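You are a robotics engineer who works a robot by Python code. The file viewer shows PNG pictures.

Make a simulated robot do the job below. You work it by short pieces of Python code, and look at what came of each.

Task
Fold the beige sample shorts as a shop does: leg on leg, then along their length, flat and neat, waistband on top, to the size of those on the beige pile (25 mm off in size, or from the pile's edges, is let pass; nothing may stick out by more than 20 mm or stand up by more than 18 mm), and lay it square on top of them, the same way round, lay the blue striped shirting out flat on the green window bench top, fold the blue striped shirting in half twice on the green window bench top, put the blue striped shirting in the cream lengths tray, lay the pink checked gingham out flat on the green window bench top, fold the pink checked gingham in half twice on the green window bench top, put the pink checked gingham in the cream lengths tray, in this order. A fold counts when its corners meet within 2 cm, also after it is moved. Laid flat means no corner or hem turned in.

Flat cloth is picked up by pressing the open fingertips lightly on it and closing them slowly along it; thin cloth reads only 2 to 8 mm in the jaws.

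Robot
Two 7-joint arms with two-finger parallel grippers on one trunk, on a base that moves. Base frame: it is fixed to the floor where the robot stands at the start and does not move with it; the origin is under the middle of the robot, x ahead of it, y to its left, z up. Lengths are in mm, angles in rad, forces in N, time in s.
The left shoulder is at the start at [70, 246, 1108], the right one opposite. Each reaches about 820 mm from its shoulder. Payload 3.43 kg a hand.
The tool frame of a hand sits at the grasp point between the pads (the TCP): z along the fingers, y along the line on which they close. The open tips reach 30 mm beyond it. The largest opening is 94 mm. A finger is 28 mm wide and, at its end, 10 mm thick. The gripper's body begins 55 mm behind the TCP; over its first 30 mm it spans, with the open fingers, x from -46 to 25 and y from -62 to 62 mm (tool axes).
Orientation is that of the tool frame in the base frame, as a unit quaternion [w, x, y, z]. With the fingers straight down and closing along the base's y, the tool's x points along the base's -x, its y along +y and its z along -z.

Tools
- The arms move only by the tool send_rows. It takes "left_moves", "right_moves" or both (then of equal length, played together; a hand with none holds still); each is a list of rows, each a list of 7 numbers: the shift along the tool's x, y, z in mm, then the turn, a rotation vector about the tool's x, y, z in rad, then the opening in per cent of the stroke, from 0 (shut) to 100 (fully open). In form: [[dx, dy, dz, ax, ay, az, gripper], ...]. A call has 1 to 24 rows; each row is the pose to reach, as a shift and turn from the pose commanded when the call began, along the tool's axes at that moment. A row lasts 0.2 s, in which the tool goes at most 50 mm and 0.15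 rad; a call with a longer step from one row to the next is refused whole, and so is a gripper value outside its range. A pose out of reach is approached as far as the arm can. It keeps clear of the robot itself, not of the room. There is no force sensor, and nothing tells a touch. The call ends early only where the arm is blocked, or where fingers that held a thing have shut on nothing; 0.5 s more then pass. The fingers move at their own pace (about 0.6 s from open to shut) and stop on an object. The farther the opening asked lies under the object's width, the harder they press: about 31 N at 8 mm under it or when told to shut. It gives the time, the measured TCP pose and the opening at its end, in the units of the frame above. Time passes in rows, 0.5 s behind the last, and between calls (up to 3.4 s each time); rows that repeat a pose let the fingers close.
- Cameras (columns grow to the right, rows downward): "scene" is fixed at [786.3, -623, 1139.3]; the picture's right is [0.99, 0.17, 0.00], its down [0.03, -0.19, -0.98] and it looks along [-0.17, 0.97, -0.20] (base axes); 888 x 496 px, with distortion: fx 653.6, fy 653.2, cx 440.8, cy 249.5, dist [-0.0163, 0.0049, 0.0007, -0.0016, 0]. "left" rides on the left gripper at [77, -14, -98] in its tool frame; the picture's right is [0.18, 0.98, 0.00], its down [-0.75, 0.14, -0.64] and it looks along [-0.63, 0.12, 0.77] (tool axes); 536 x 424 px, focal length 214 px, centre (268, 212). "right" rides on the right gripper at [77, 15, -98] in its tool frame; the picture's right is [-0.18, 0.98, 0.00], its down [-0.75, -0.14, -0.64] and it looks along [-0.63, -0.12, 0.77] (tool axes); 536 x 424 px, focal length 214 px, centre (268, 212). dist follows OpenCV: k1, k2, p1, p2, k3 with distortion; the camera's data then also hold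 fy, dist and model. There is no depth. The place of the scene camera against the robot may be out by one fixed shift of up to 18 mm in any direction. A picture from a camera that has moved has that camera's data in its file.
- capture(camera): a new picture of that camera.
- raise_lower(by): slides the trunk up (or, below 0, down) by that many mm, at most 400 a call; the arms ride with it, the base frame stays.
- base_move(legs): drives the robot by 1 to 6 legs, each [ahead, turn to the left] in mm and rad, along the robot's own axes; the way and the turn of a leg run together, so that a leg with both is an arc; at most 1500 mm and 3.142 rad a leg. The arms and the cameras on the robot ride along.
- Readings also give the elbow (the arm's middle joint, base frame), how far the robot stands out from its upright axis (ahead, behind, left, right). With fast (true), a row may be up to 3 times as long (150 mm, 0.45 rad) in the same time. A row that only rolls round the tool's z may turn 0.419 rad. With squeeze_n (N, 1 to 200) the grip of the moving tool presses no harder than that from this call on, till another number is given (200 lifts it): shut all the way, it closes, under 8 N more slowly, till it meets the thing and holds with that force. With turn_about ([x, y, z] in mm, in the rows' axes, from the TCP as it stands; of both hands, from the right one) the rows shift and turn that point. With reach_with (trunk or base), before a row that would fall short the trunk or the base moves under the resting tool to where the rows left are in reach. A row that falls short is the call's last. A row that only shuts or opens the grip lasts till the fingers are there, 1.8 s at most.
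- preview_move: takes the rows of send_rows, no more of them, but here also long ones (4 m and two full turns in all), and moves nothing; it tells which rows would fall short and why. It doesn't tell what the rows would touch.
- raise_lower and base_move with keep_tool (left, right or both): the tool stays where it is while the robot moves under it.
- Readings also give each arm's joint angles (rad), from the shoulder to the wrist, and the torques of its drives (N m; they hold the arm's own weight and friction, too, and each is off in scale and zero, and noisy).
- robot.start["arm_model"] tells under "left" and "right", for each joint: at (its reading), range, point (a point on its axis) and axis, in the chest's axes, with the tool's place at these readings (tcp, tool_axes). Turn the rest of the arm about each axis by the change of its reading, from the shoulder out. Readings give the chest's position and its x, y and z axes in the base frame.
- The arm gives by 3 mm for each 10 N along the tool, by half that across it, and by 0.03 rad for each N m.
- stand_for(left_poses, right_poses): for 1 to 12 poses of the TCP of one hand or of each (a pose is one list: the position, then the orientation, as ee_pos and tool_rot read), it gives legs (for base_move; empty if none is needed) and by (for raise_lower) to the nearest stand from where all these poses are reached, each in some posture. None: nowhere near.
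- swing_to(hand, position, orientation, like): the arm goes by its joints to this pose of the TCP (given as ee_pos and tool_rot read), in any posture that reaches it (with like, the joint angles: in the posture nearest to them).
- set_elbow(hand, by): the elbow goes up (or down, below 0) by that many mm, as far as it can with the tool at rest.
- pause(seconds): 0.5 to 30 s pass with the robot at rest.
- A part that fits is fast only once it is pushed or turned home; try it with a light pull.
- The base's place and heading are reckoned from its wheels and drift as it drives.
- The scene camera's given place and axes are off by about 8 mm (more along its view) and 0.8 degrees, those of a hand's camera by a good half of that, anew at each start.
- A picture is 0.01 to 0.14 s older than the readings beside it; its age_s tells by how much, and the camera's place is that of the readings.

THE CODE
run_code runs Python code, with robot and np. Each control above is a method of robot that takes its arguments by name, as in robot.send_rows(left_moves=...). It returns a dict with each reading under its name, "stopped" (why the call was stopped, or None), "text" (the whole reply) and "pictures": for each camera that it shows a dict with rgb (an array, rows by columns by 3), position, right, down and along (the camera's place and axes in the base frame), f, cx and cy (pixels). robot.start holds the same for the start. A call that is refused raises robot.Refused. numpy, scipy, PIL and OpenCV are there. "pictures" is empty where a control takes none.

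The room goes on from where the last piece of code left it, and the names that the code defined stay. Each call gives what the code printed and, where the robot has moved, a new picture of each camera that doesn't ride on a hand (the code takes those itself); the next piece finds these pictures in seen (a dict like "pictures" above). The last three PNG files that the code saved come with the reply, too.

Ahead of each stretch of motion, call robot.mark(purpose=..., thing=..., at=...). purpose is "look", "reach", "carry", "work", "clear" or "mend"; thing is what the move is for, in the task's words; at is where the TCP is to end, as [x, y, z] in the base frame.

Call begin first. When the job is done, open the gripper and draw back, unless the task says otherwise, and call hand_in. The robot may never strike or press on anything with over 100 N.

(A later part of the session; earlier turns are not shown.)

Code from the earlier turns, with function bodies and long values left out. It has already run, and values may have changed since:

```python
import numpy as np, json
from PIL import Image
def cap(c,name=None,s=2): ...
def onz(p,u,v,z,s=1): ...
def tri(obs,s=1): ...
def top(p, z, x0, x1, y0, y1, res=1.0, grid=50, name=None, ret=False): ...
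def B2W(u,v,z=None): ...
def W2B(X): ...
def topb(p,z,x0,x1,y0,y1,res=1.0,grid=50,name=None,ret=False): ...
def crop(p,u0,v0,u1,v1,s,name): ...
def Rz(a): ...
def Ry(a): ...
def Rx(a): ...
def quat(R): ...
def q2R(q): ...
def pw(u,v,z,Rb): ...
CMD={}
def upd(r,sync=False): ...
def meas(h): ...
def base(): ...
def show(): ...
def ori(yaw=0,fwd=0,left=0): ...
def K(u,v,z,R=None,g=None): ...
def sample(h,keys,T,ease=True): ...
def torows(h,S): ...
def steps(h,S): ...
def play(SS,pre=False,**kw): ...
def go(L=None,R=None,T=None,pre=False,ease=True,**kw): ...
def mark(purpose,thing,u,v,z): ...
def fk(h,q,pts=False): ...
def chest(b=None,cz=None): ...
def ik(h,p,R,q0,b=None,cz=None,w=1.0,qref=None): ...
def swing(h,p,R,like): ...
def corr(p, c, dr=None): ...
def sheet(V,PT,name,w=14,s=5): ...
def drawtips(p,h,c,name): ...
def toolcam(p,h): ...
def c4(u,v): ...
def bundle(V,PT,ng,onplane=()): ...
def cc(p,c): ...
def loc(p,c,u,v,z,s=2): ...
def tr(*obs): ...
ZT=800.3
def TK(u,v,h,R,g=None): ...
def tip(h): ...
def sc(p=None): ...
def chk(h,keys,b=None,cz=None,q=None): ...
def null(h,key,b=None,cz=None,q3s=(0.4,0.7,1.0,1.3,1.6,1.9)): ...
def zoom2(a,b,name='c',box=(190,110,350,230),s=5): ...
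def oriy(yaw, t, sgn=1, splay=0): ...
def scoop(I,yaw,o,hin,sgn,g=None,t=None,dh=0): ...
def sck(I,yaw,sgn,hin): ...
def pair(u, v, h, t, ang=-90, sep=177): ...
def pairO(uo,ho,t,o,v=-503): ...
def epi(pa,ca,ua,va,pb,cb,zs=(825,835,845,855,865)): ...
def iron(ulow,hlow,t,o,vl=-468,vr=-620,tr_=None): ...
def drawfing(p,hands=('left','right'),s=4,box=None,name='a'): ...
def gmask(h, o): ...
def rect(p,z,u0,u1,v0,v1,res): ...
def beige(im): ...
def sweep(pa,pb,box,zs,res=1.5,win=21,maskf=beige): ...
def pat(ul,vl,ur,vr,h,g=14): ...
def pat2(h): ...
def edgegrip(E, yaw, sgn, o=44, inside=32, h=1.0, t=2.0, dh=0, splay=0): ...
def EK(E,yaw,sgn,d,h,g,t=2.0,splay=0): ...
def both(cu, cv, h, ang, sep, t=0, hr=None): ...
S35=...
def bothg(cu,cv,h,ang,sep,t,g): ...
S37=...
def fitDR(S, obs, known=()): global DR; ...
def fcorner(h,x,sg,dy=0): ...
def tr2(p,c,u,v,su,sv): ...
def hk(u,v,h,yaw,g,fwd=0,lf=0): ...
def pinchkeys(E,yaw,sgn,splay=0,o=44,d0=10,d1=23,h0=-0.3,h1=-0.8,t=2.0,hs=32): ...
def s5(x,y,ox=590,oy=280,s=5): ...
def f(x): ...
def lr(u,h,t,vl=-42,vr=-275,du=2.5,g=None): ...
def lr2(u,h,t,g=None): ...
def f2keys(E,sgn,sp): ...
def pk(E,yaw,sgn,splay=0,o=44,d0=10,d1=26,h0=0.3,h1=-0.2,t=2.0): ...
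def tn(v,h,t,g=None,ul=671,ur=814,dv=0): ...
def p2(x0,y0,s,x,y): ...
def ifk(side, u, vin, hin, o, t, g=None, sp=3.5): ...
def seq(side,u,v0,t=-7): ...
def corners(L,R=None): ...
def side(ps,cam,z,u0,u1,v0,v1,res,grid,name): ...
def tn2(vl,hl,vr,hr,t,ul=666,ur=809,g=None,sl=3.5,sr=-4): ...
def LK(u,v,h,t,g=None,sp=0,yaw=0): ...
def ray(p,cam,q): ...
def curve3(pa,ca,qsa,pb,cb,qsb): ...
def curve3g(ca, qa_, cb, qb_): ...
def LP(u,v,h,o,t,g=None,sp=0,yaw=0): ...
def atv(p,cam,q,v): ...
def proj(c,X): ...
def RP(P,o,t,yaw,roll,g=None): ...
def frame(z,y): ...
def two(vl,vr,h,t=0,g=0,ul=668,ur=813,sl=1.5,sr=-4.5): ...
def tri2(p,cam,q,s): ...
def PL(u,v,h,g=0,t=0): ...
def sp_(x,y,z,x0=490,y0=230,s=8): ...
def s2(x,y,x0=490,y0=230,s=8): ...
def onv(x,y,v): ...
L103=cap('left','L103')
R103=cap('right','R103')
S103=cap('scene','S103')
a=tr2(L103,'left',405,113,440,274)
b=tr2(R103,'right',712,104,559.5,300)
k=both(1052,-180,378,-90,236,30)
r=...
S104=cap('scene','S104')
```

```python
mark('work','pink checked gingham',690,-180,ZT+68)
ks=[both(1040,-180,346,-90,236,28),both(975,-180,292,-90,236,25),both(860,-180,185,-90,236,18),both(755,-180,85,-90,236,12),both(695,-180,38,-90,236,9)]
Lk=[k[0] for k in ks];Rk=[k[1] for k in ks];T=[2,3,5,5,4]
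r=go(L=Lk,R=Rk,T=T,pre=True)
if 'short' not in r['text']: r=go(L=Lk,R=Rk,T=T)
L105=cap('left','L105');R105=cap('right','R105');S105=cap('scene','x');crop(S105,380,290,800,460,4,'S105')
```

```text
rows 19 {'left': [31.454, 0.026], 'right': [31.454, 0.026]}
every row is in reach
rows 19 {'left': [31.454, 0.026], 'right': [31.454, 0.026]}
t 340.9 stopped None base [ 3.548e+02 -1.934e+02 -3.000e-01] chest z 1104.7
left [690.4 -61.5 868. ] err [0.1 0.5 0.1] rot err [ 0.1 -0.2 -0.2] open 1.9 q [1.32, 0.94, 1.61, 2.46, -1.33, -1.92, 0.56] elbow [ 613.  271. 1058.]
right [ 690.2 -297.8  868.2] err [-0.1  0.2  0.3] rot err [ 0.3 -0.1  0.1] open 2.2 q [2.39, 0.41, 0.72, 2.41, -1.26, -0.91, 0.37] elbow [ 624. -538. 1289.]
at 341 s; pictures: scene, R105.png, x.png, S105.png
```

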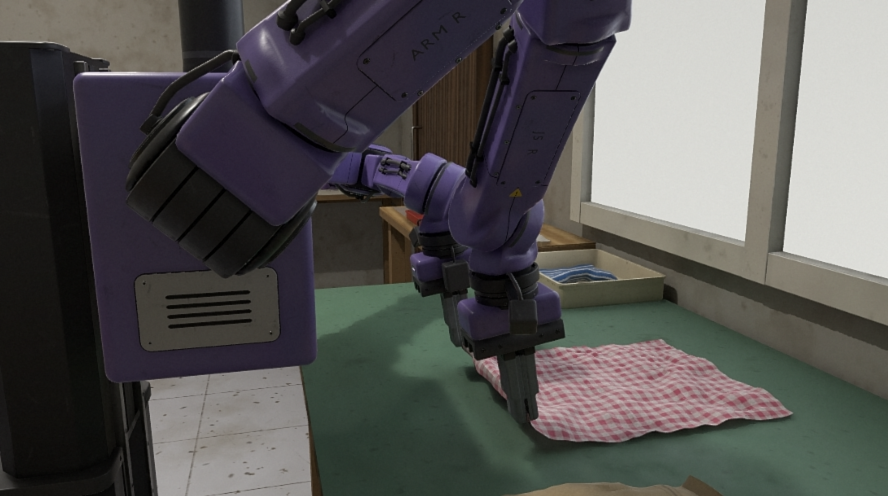

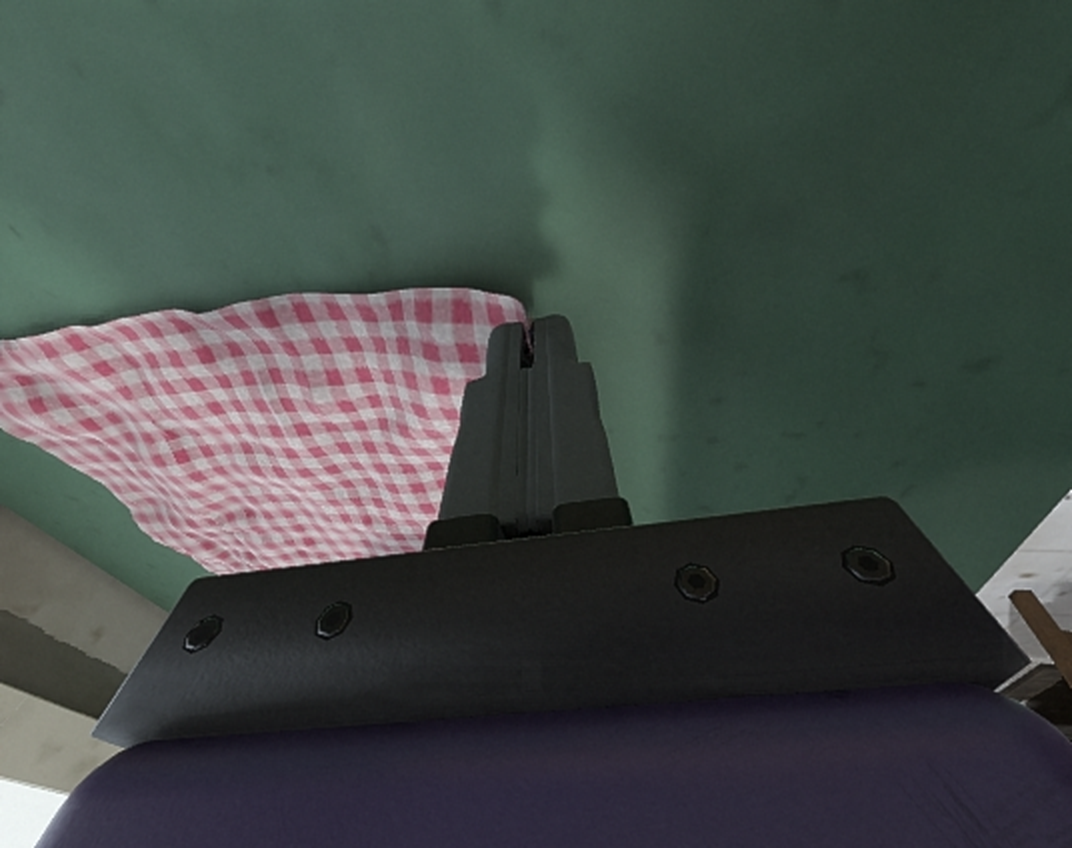

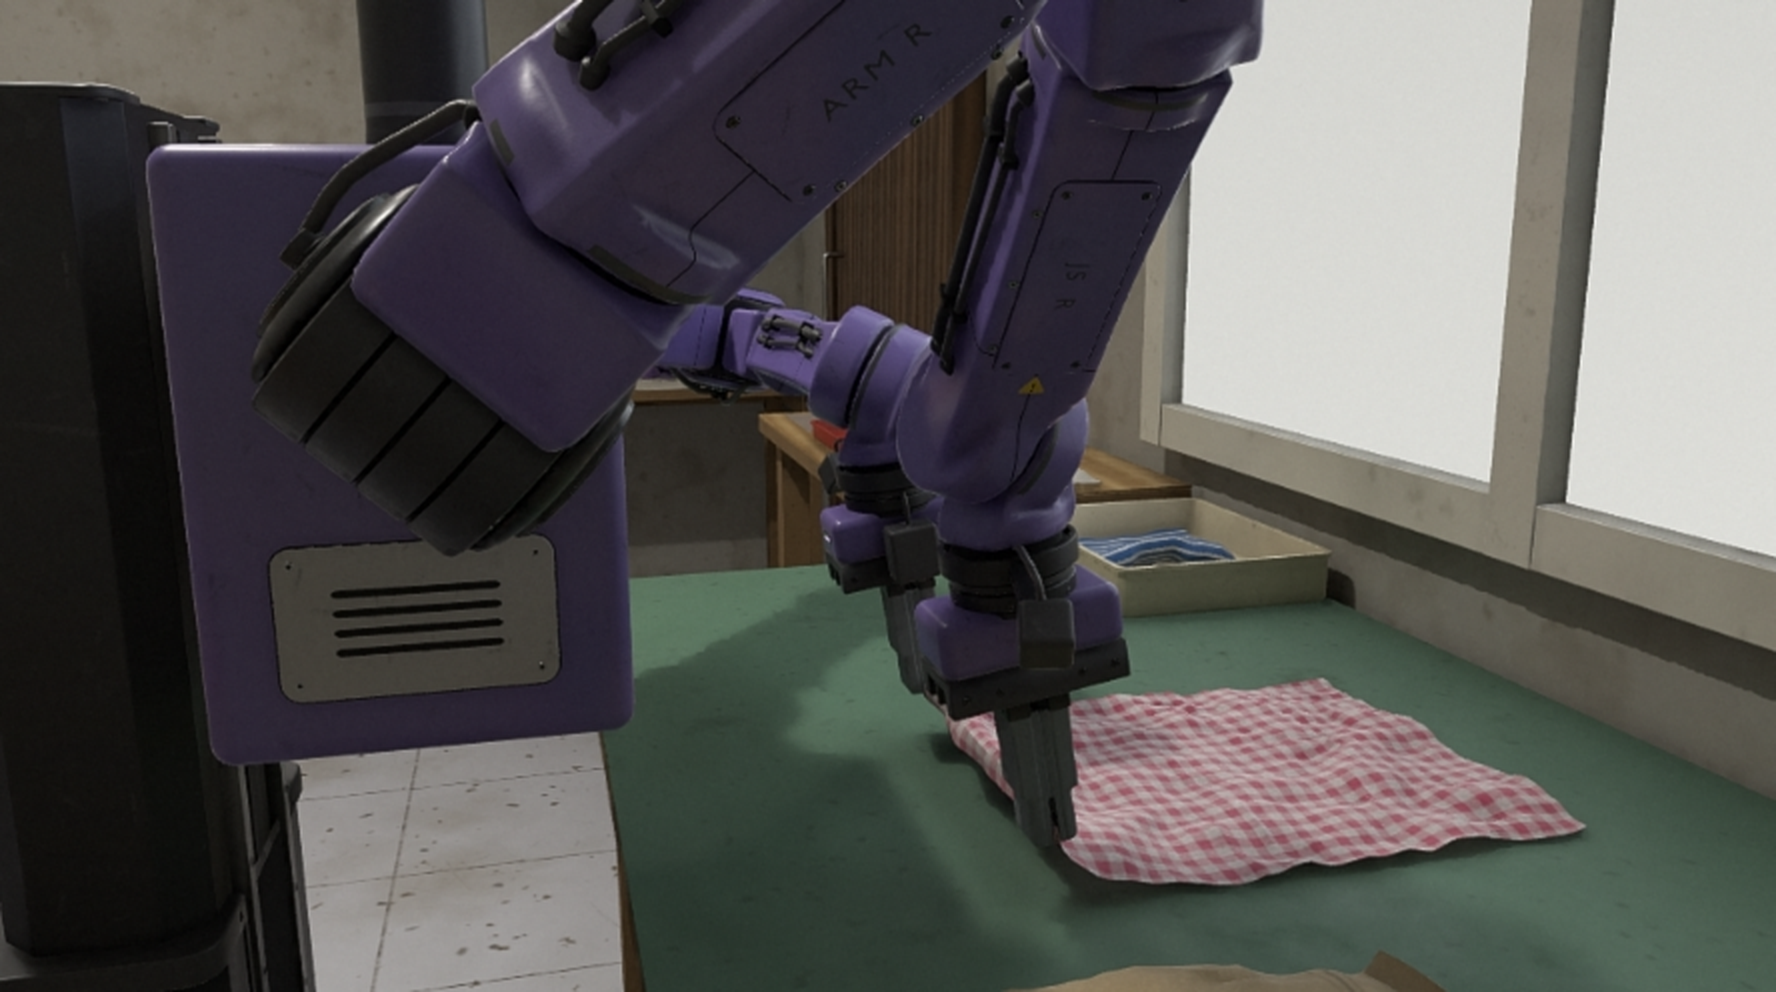

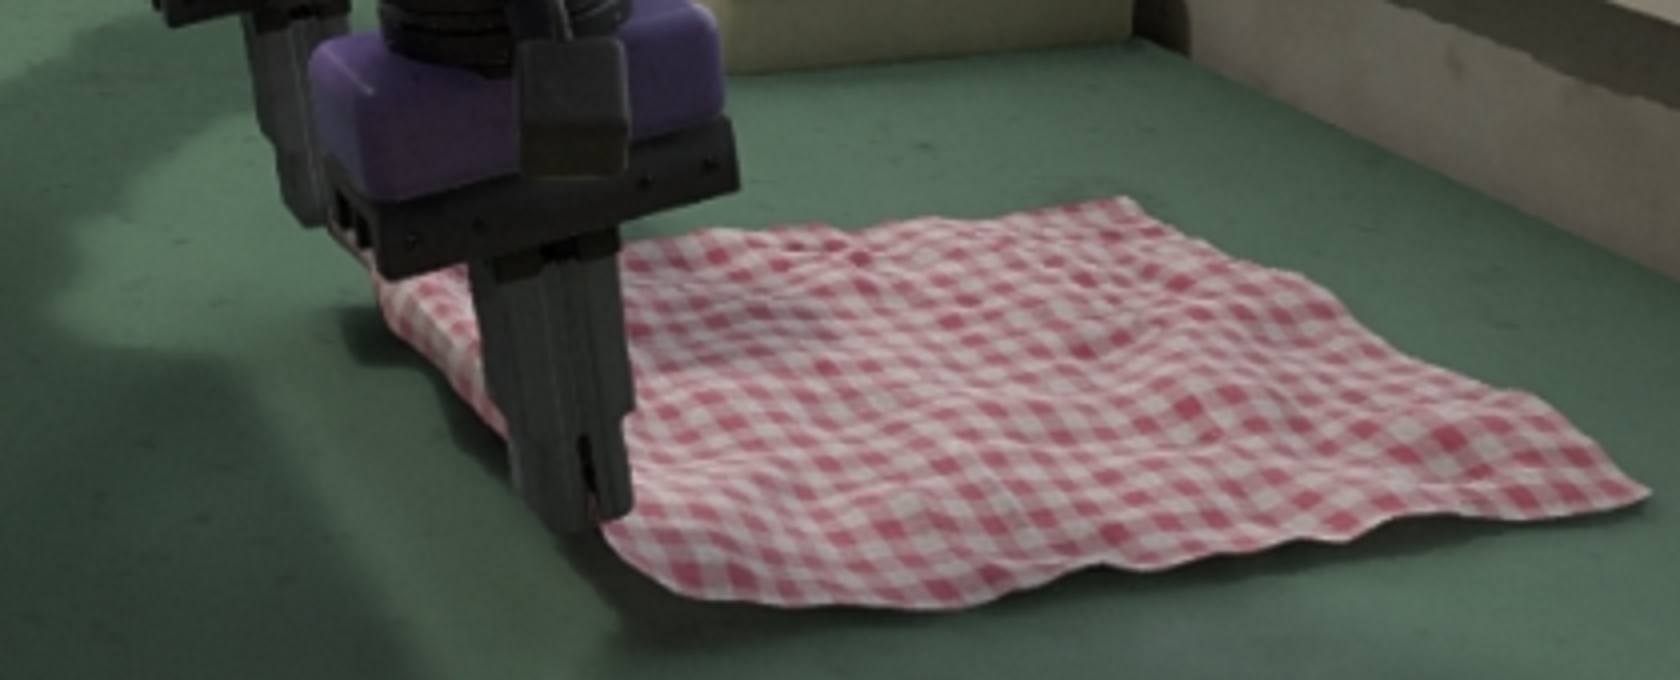

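```python
crop(S105,440,320,560,445,11,'a')
Image.fromarray(L105['rgb']).resize((1072,848),Image.LANCZOS).save('b.png')
crop(S36 if 'S36' in globals() else S37,380,290,800,460,4,'c')
print(sp_(1650,492,0,380,290,4),sp_(1128,197,0,380,290,4))
```

```text
[1035.9 -304.7  800.3] [1034.5  -28.3  800.3]
at 341 s; pictures: a.png, b.png, c.png
```

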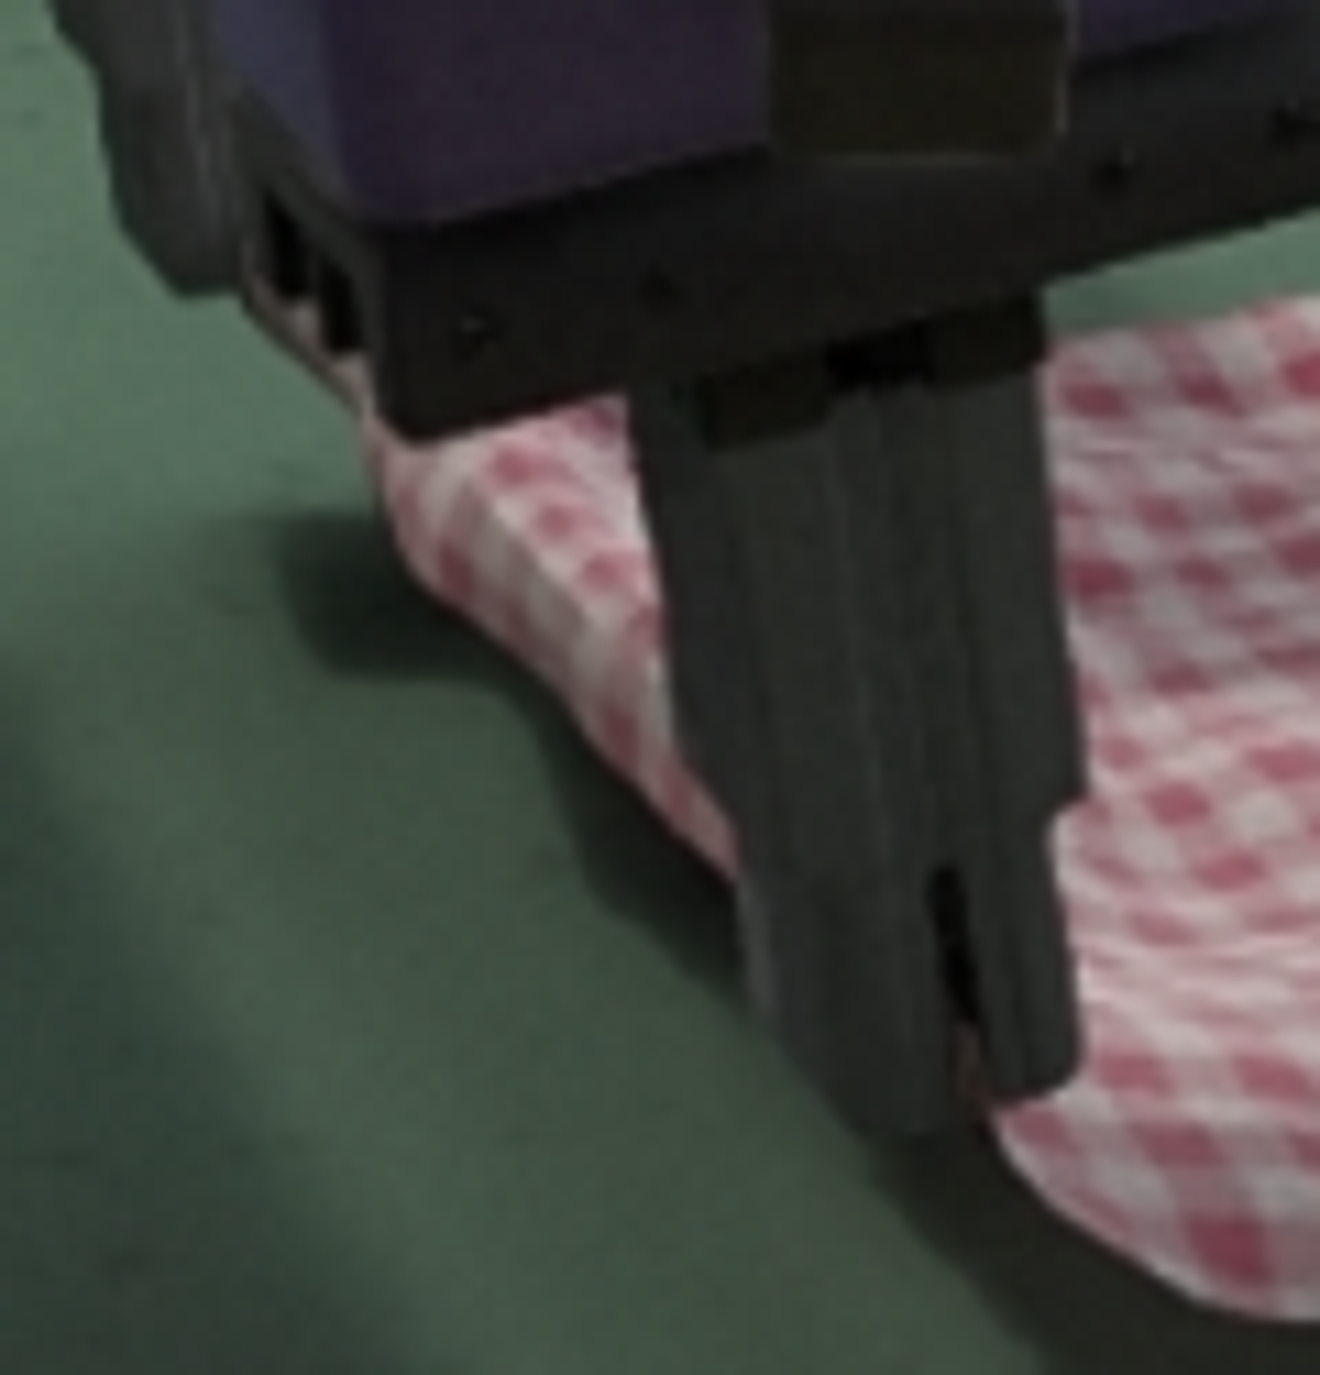

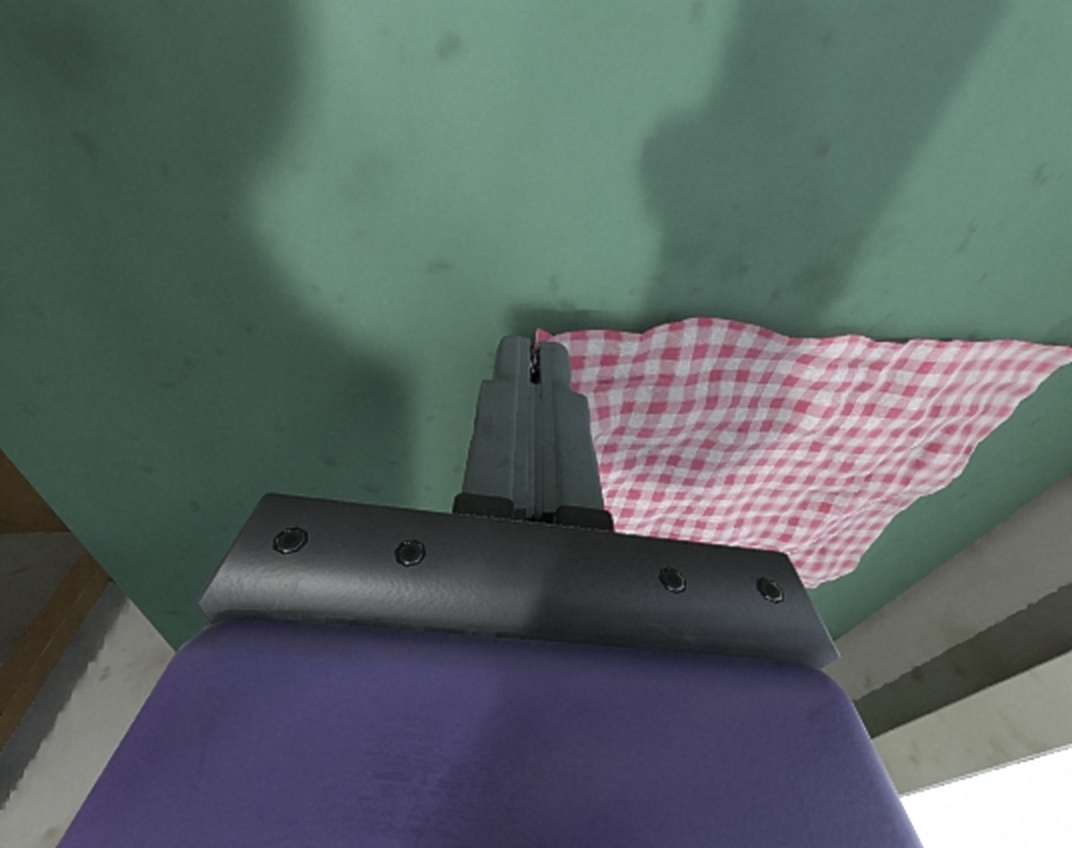

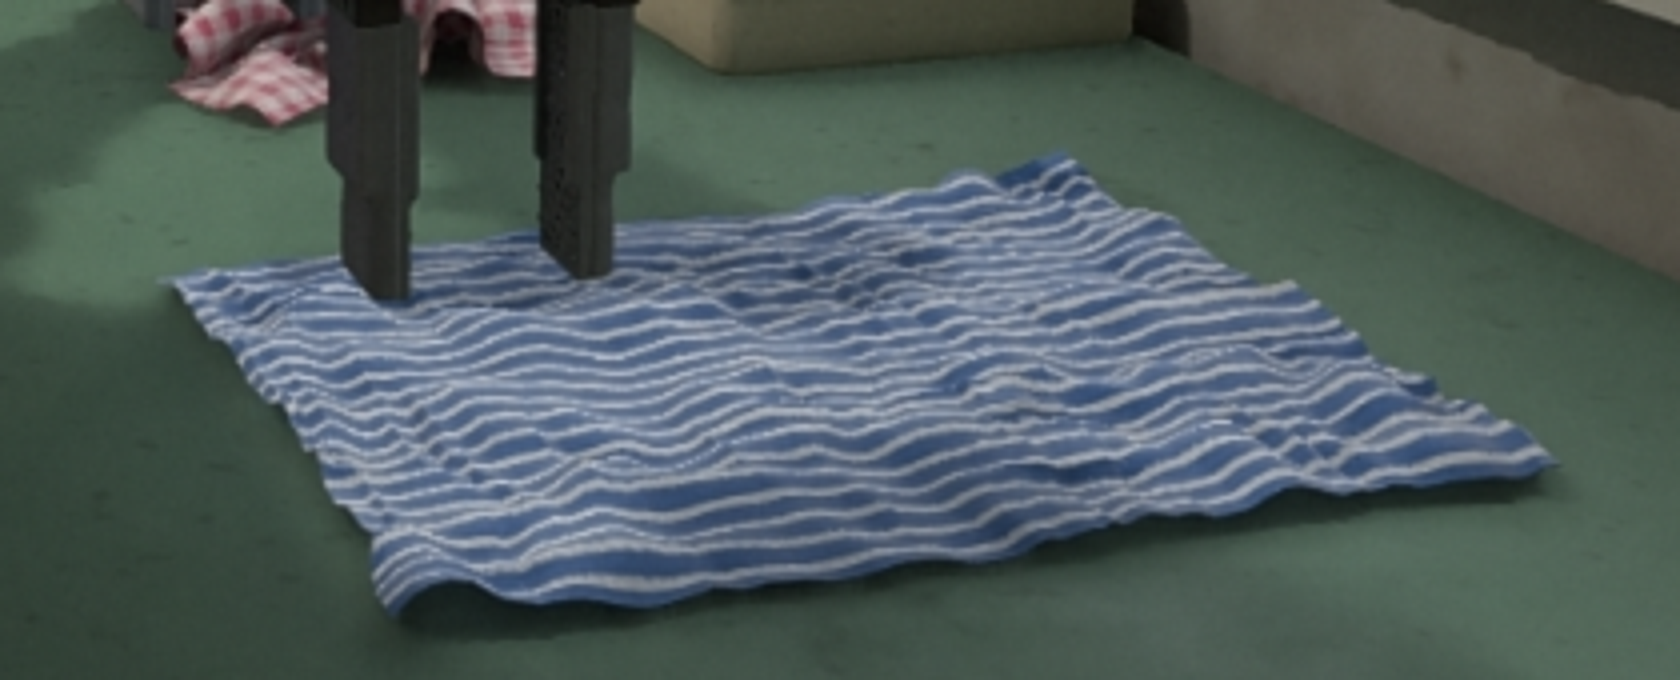

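```python
mark('work','pink checked gingham',670,-180,ZT+36)
ks=[both(668,-180,33,-90,237,8),both(669,-180,18,-90,237,8),both(673,-180,6,-90,237,9)]
rel=[bothg(663,-180,5,-90,237,8,24),bothg(655,-180,34,-90,237,4,32),bothg(740,-180,105,-90,237,2,44)]
r=go(L=[k[0] for k in ks+rel],R=[k[1] for k in ks+rel],T=[2,2,2,2,2,4],pre=True)
if 'short' not in r['text']:
    r=go(L=[k[0] for k in ks],R=[k[1] for k in ks],T=[2,2,2])
    mark('clear','pink checked gingham',740,-180,ZT+135)
    r=go(L=[k[0] for k in rel],R=[k[1] for k in rel],T=[2,2,4])
L106=cap('left','L106');R106=cap('right','R106');S106=cap('scene','x');crop(S106,380,290,800,470,4,'S106')
```

```text
rows 14 {'left': [34.717, 0.035], 'right': [34.717, 0.035]}
left hand would fall short: row 2, 3, 10 (row 2: joint 4 at its end (1 is at the shoulder); short by 7.0 mm and 0.0 rad; another posture of the arm reaches the last pose; with reach_with the robot looks for a place from which the rows are in reach)
at 341 s; pictures: scene, R106.png, x.png, S106.png
```

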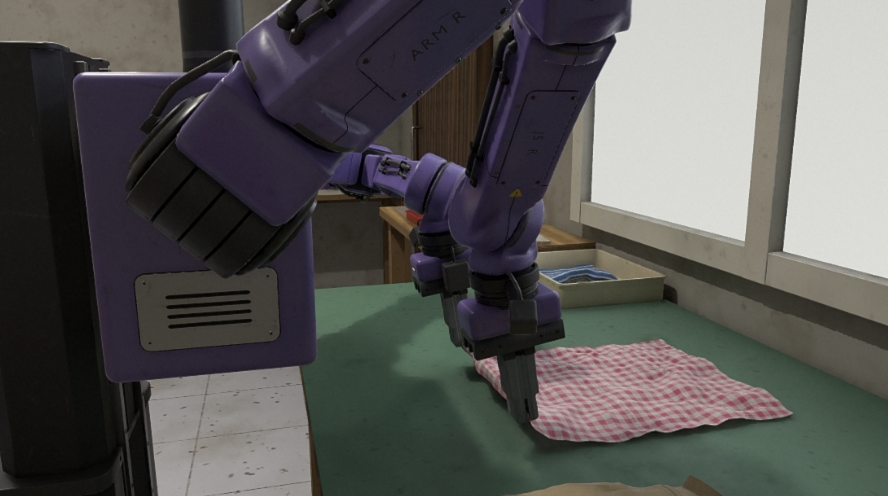

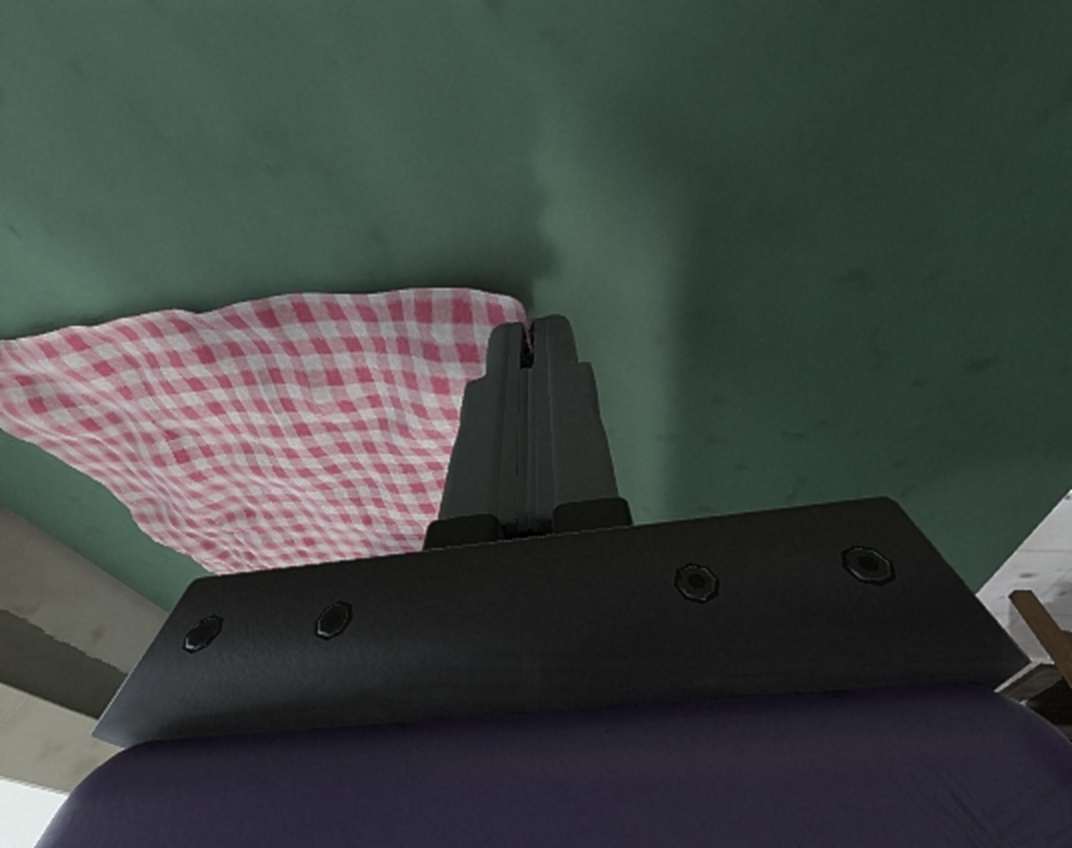

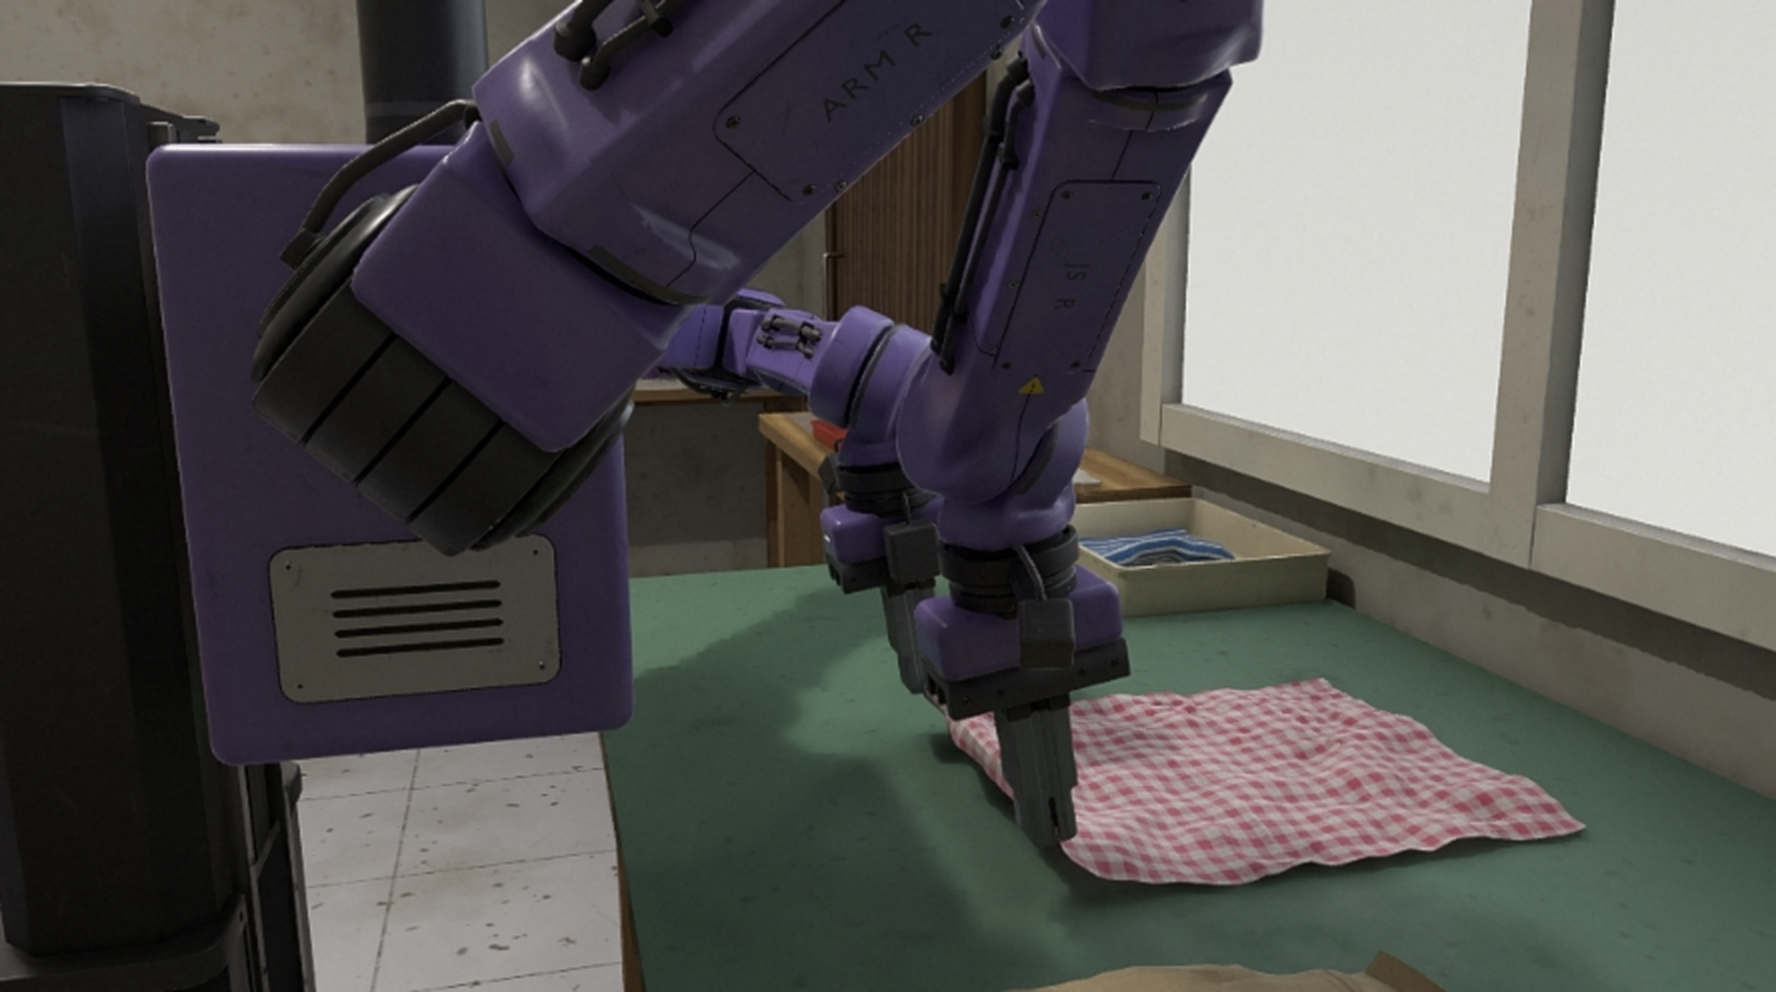

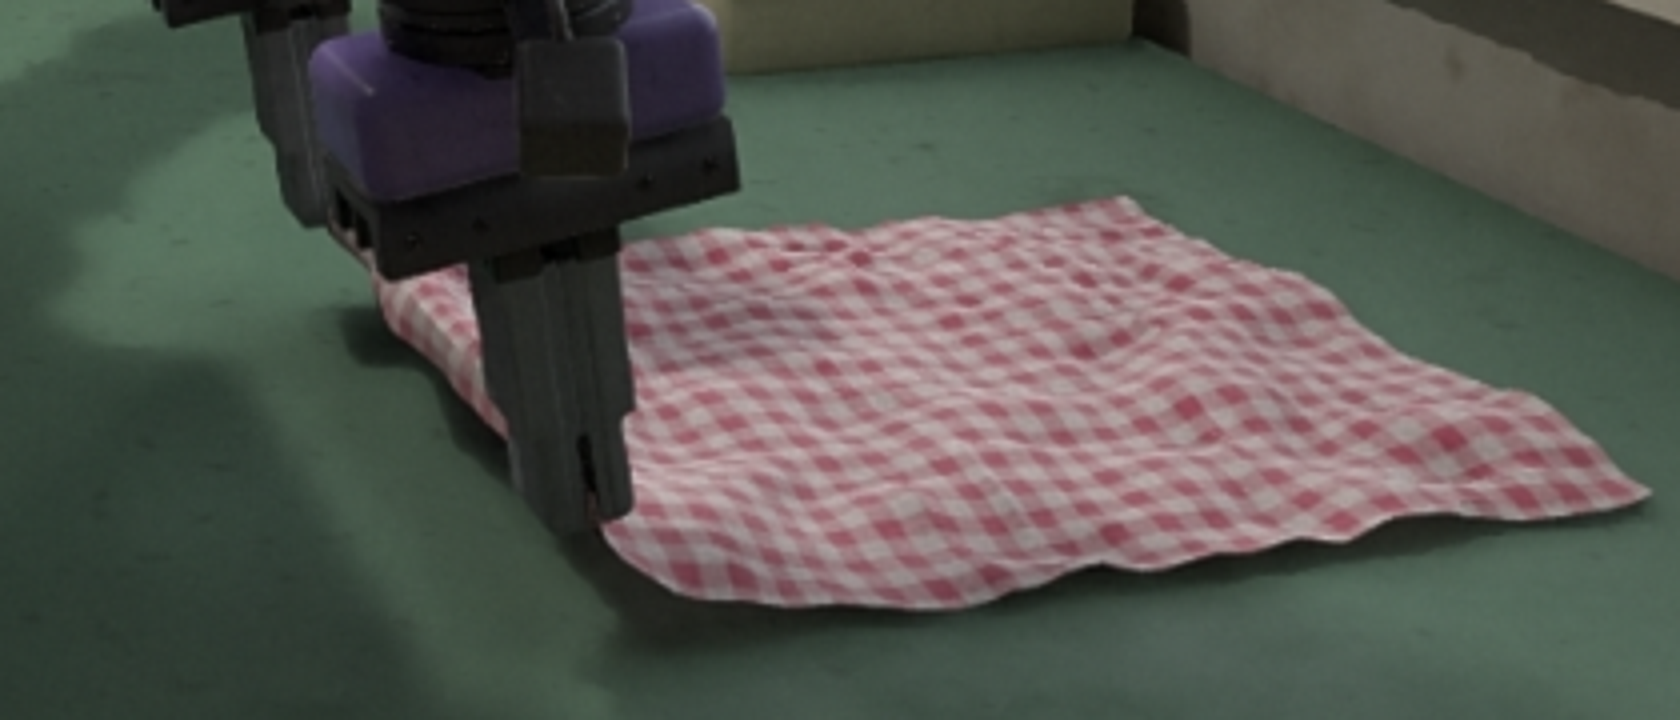

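```python
ks=[both(678,-180,32,-90,237,6),both(679,-180,18,-90,237,7),both(683,-180,6,-90,237,8)]
rel=[bothg(673,-180,5,-90,237,7,24),bothg(668,-180,34,-90,237,2,32),bothg(760,-180,105,-90,237,0,44)]
r=go(L=[k[0] for k in ks+rel],R=[k[1] for k in ks+rel],T=[2,2,2,2,2,4],pre=True)
if 'short' not in r['text']:
    mark('work','pink checked gingham',680,-180,ZT+36)
    r=go(L=[k[0] for k in ks],R=[k[1] for k in ks],T=[2,2,2])
    mark('clear','pink checked gingham',760,-180,ZT+135)
    r=go(L=[k[0] for k in rel],R=[k[1] for k in rel],T=[2,2,4])
L106=cap('left','L106');R106=cap('right','R106');S106=cap('scene','x');crop(S106,380,290,800,470,4,'S106')
Image.fromarray(L106['rgb']).resize((1072,848),Image.LANCZOS).save('a.png');Image.fromarray(R106['rgb']).resize((1072,848),Image.LANCZOS).save('b.png')
```

```text
rows 14 {'left': [36.711, 0.044], 'right': [36.711, 0.044]}
every row is in reach
rows 6 {'left': [9.179, 0.027], 'right': [9.179, 0.027]}
t 342.8 stopped None base [ 3.548e+02 -1.934e+02 -3.000e-01] chest z 1104.2
left [679.8 -61.4 836.1] err [0.9 0.1 0.1] rot err [0.  0.1 0. ] open 1.9 q [1.24, 0.94, 1.57, 2.46, -1.44, -1.88, 0.55] elbow [ 608.  271. 1041.]
right [ 678.4 -298.9  835.7] err [-0.4 -0.4 -0.3] rot err [ 0.1 -0.2  0.1] open 2.2 q [2.32, 0.35, 0.67, 2.42, -1.41, -0.84, 0.47] elbow [ 641. -520. 1277.]
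rows 8 {'left': [36.711, 0.044], 'right': [36.711, 0.044]}
t 345.1 stopped None base [ 3.548e+02 -1.934e+02 -3.000e-01] chest z 1105.1
left [760.3 -61.7 935.2] err [ 0.3 -0.2 -0.1] rot err [ 0.2 -0.  -0.1] open 43.7 q [1.5, 0.84, 1.71, 2.13, -0.88, -2.05, 0.41] elbow [ 640.  250. 1093.]
right [ 760.  -298.3  935.8] err [-0.   0.2  0.5] rot err [-0.2  0.1  0.2] open 44.0 q [2.37, 0.51, 0.82, 2.09, -0.7, -1.23, -0.07] elbow [ 619. -561. 1281.]
at 345 s; pictures: scene, S106.png, a.png, b.png
```

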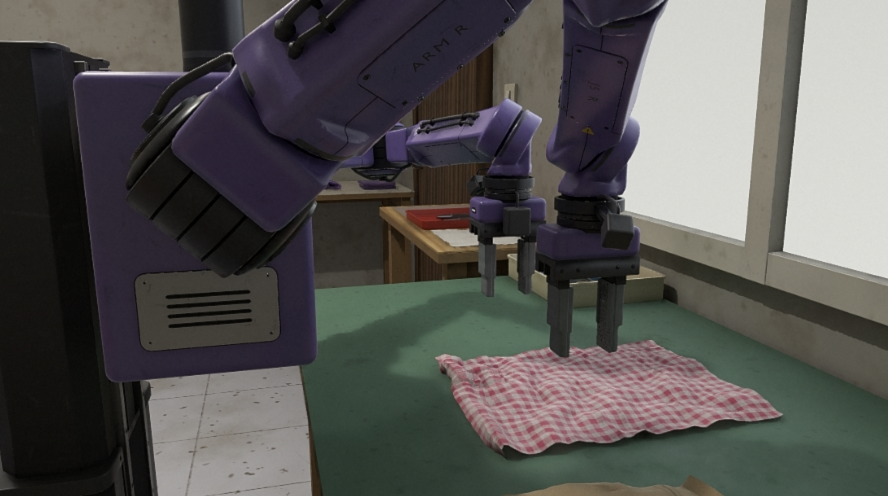

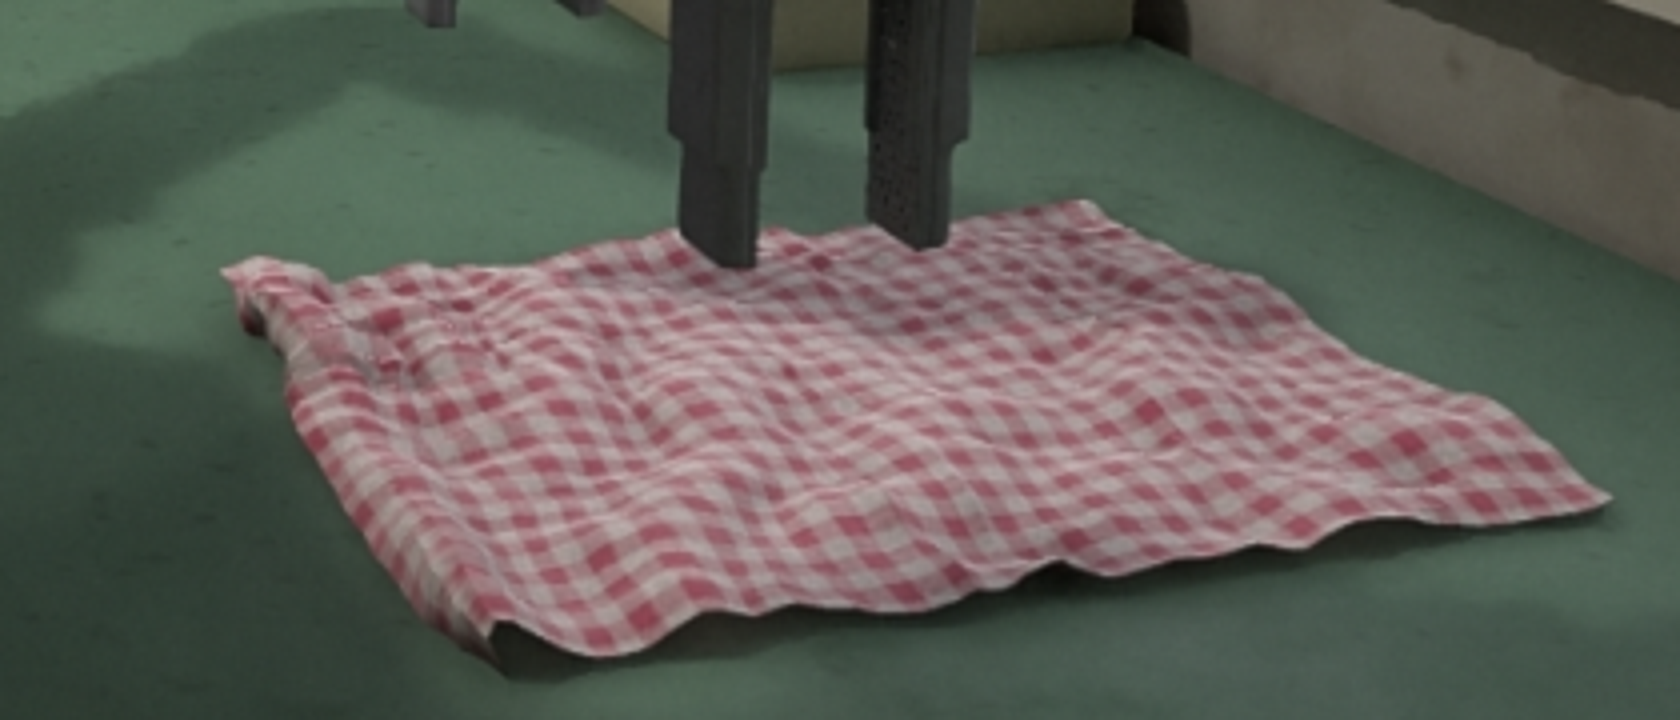

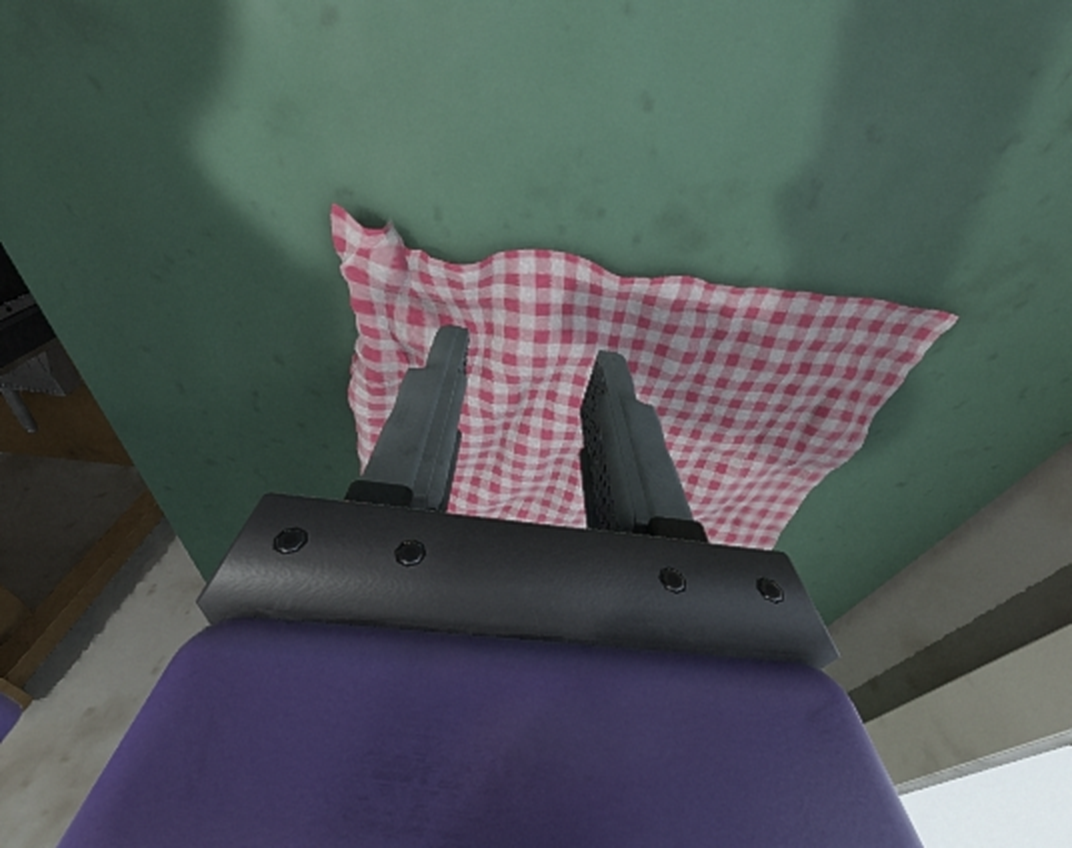

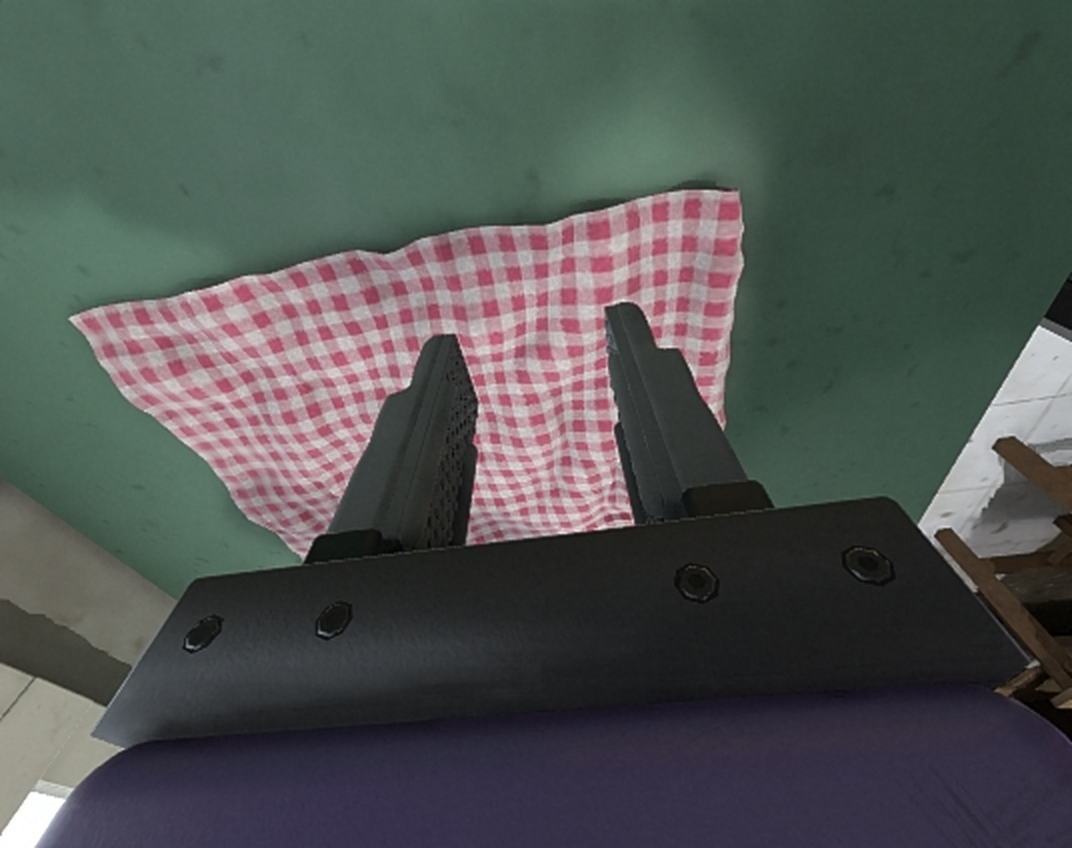

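```python
crop(S106,425,340,555,465,11,'a')
topb(cc(L106,'left'),ZT+10,640,780,-340,-20,0.25,20,'b');topb(cc(R106,'right'),ZT+10,640,780,-340,-20,0.25,20,'c')
```

```text
at 345 s; pictures: a.png, b.png, c.png
```

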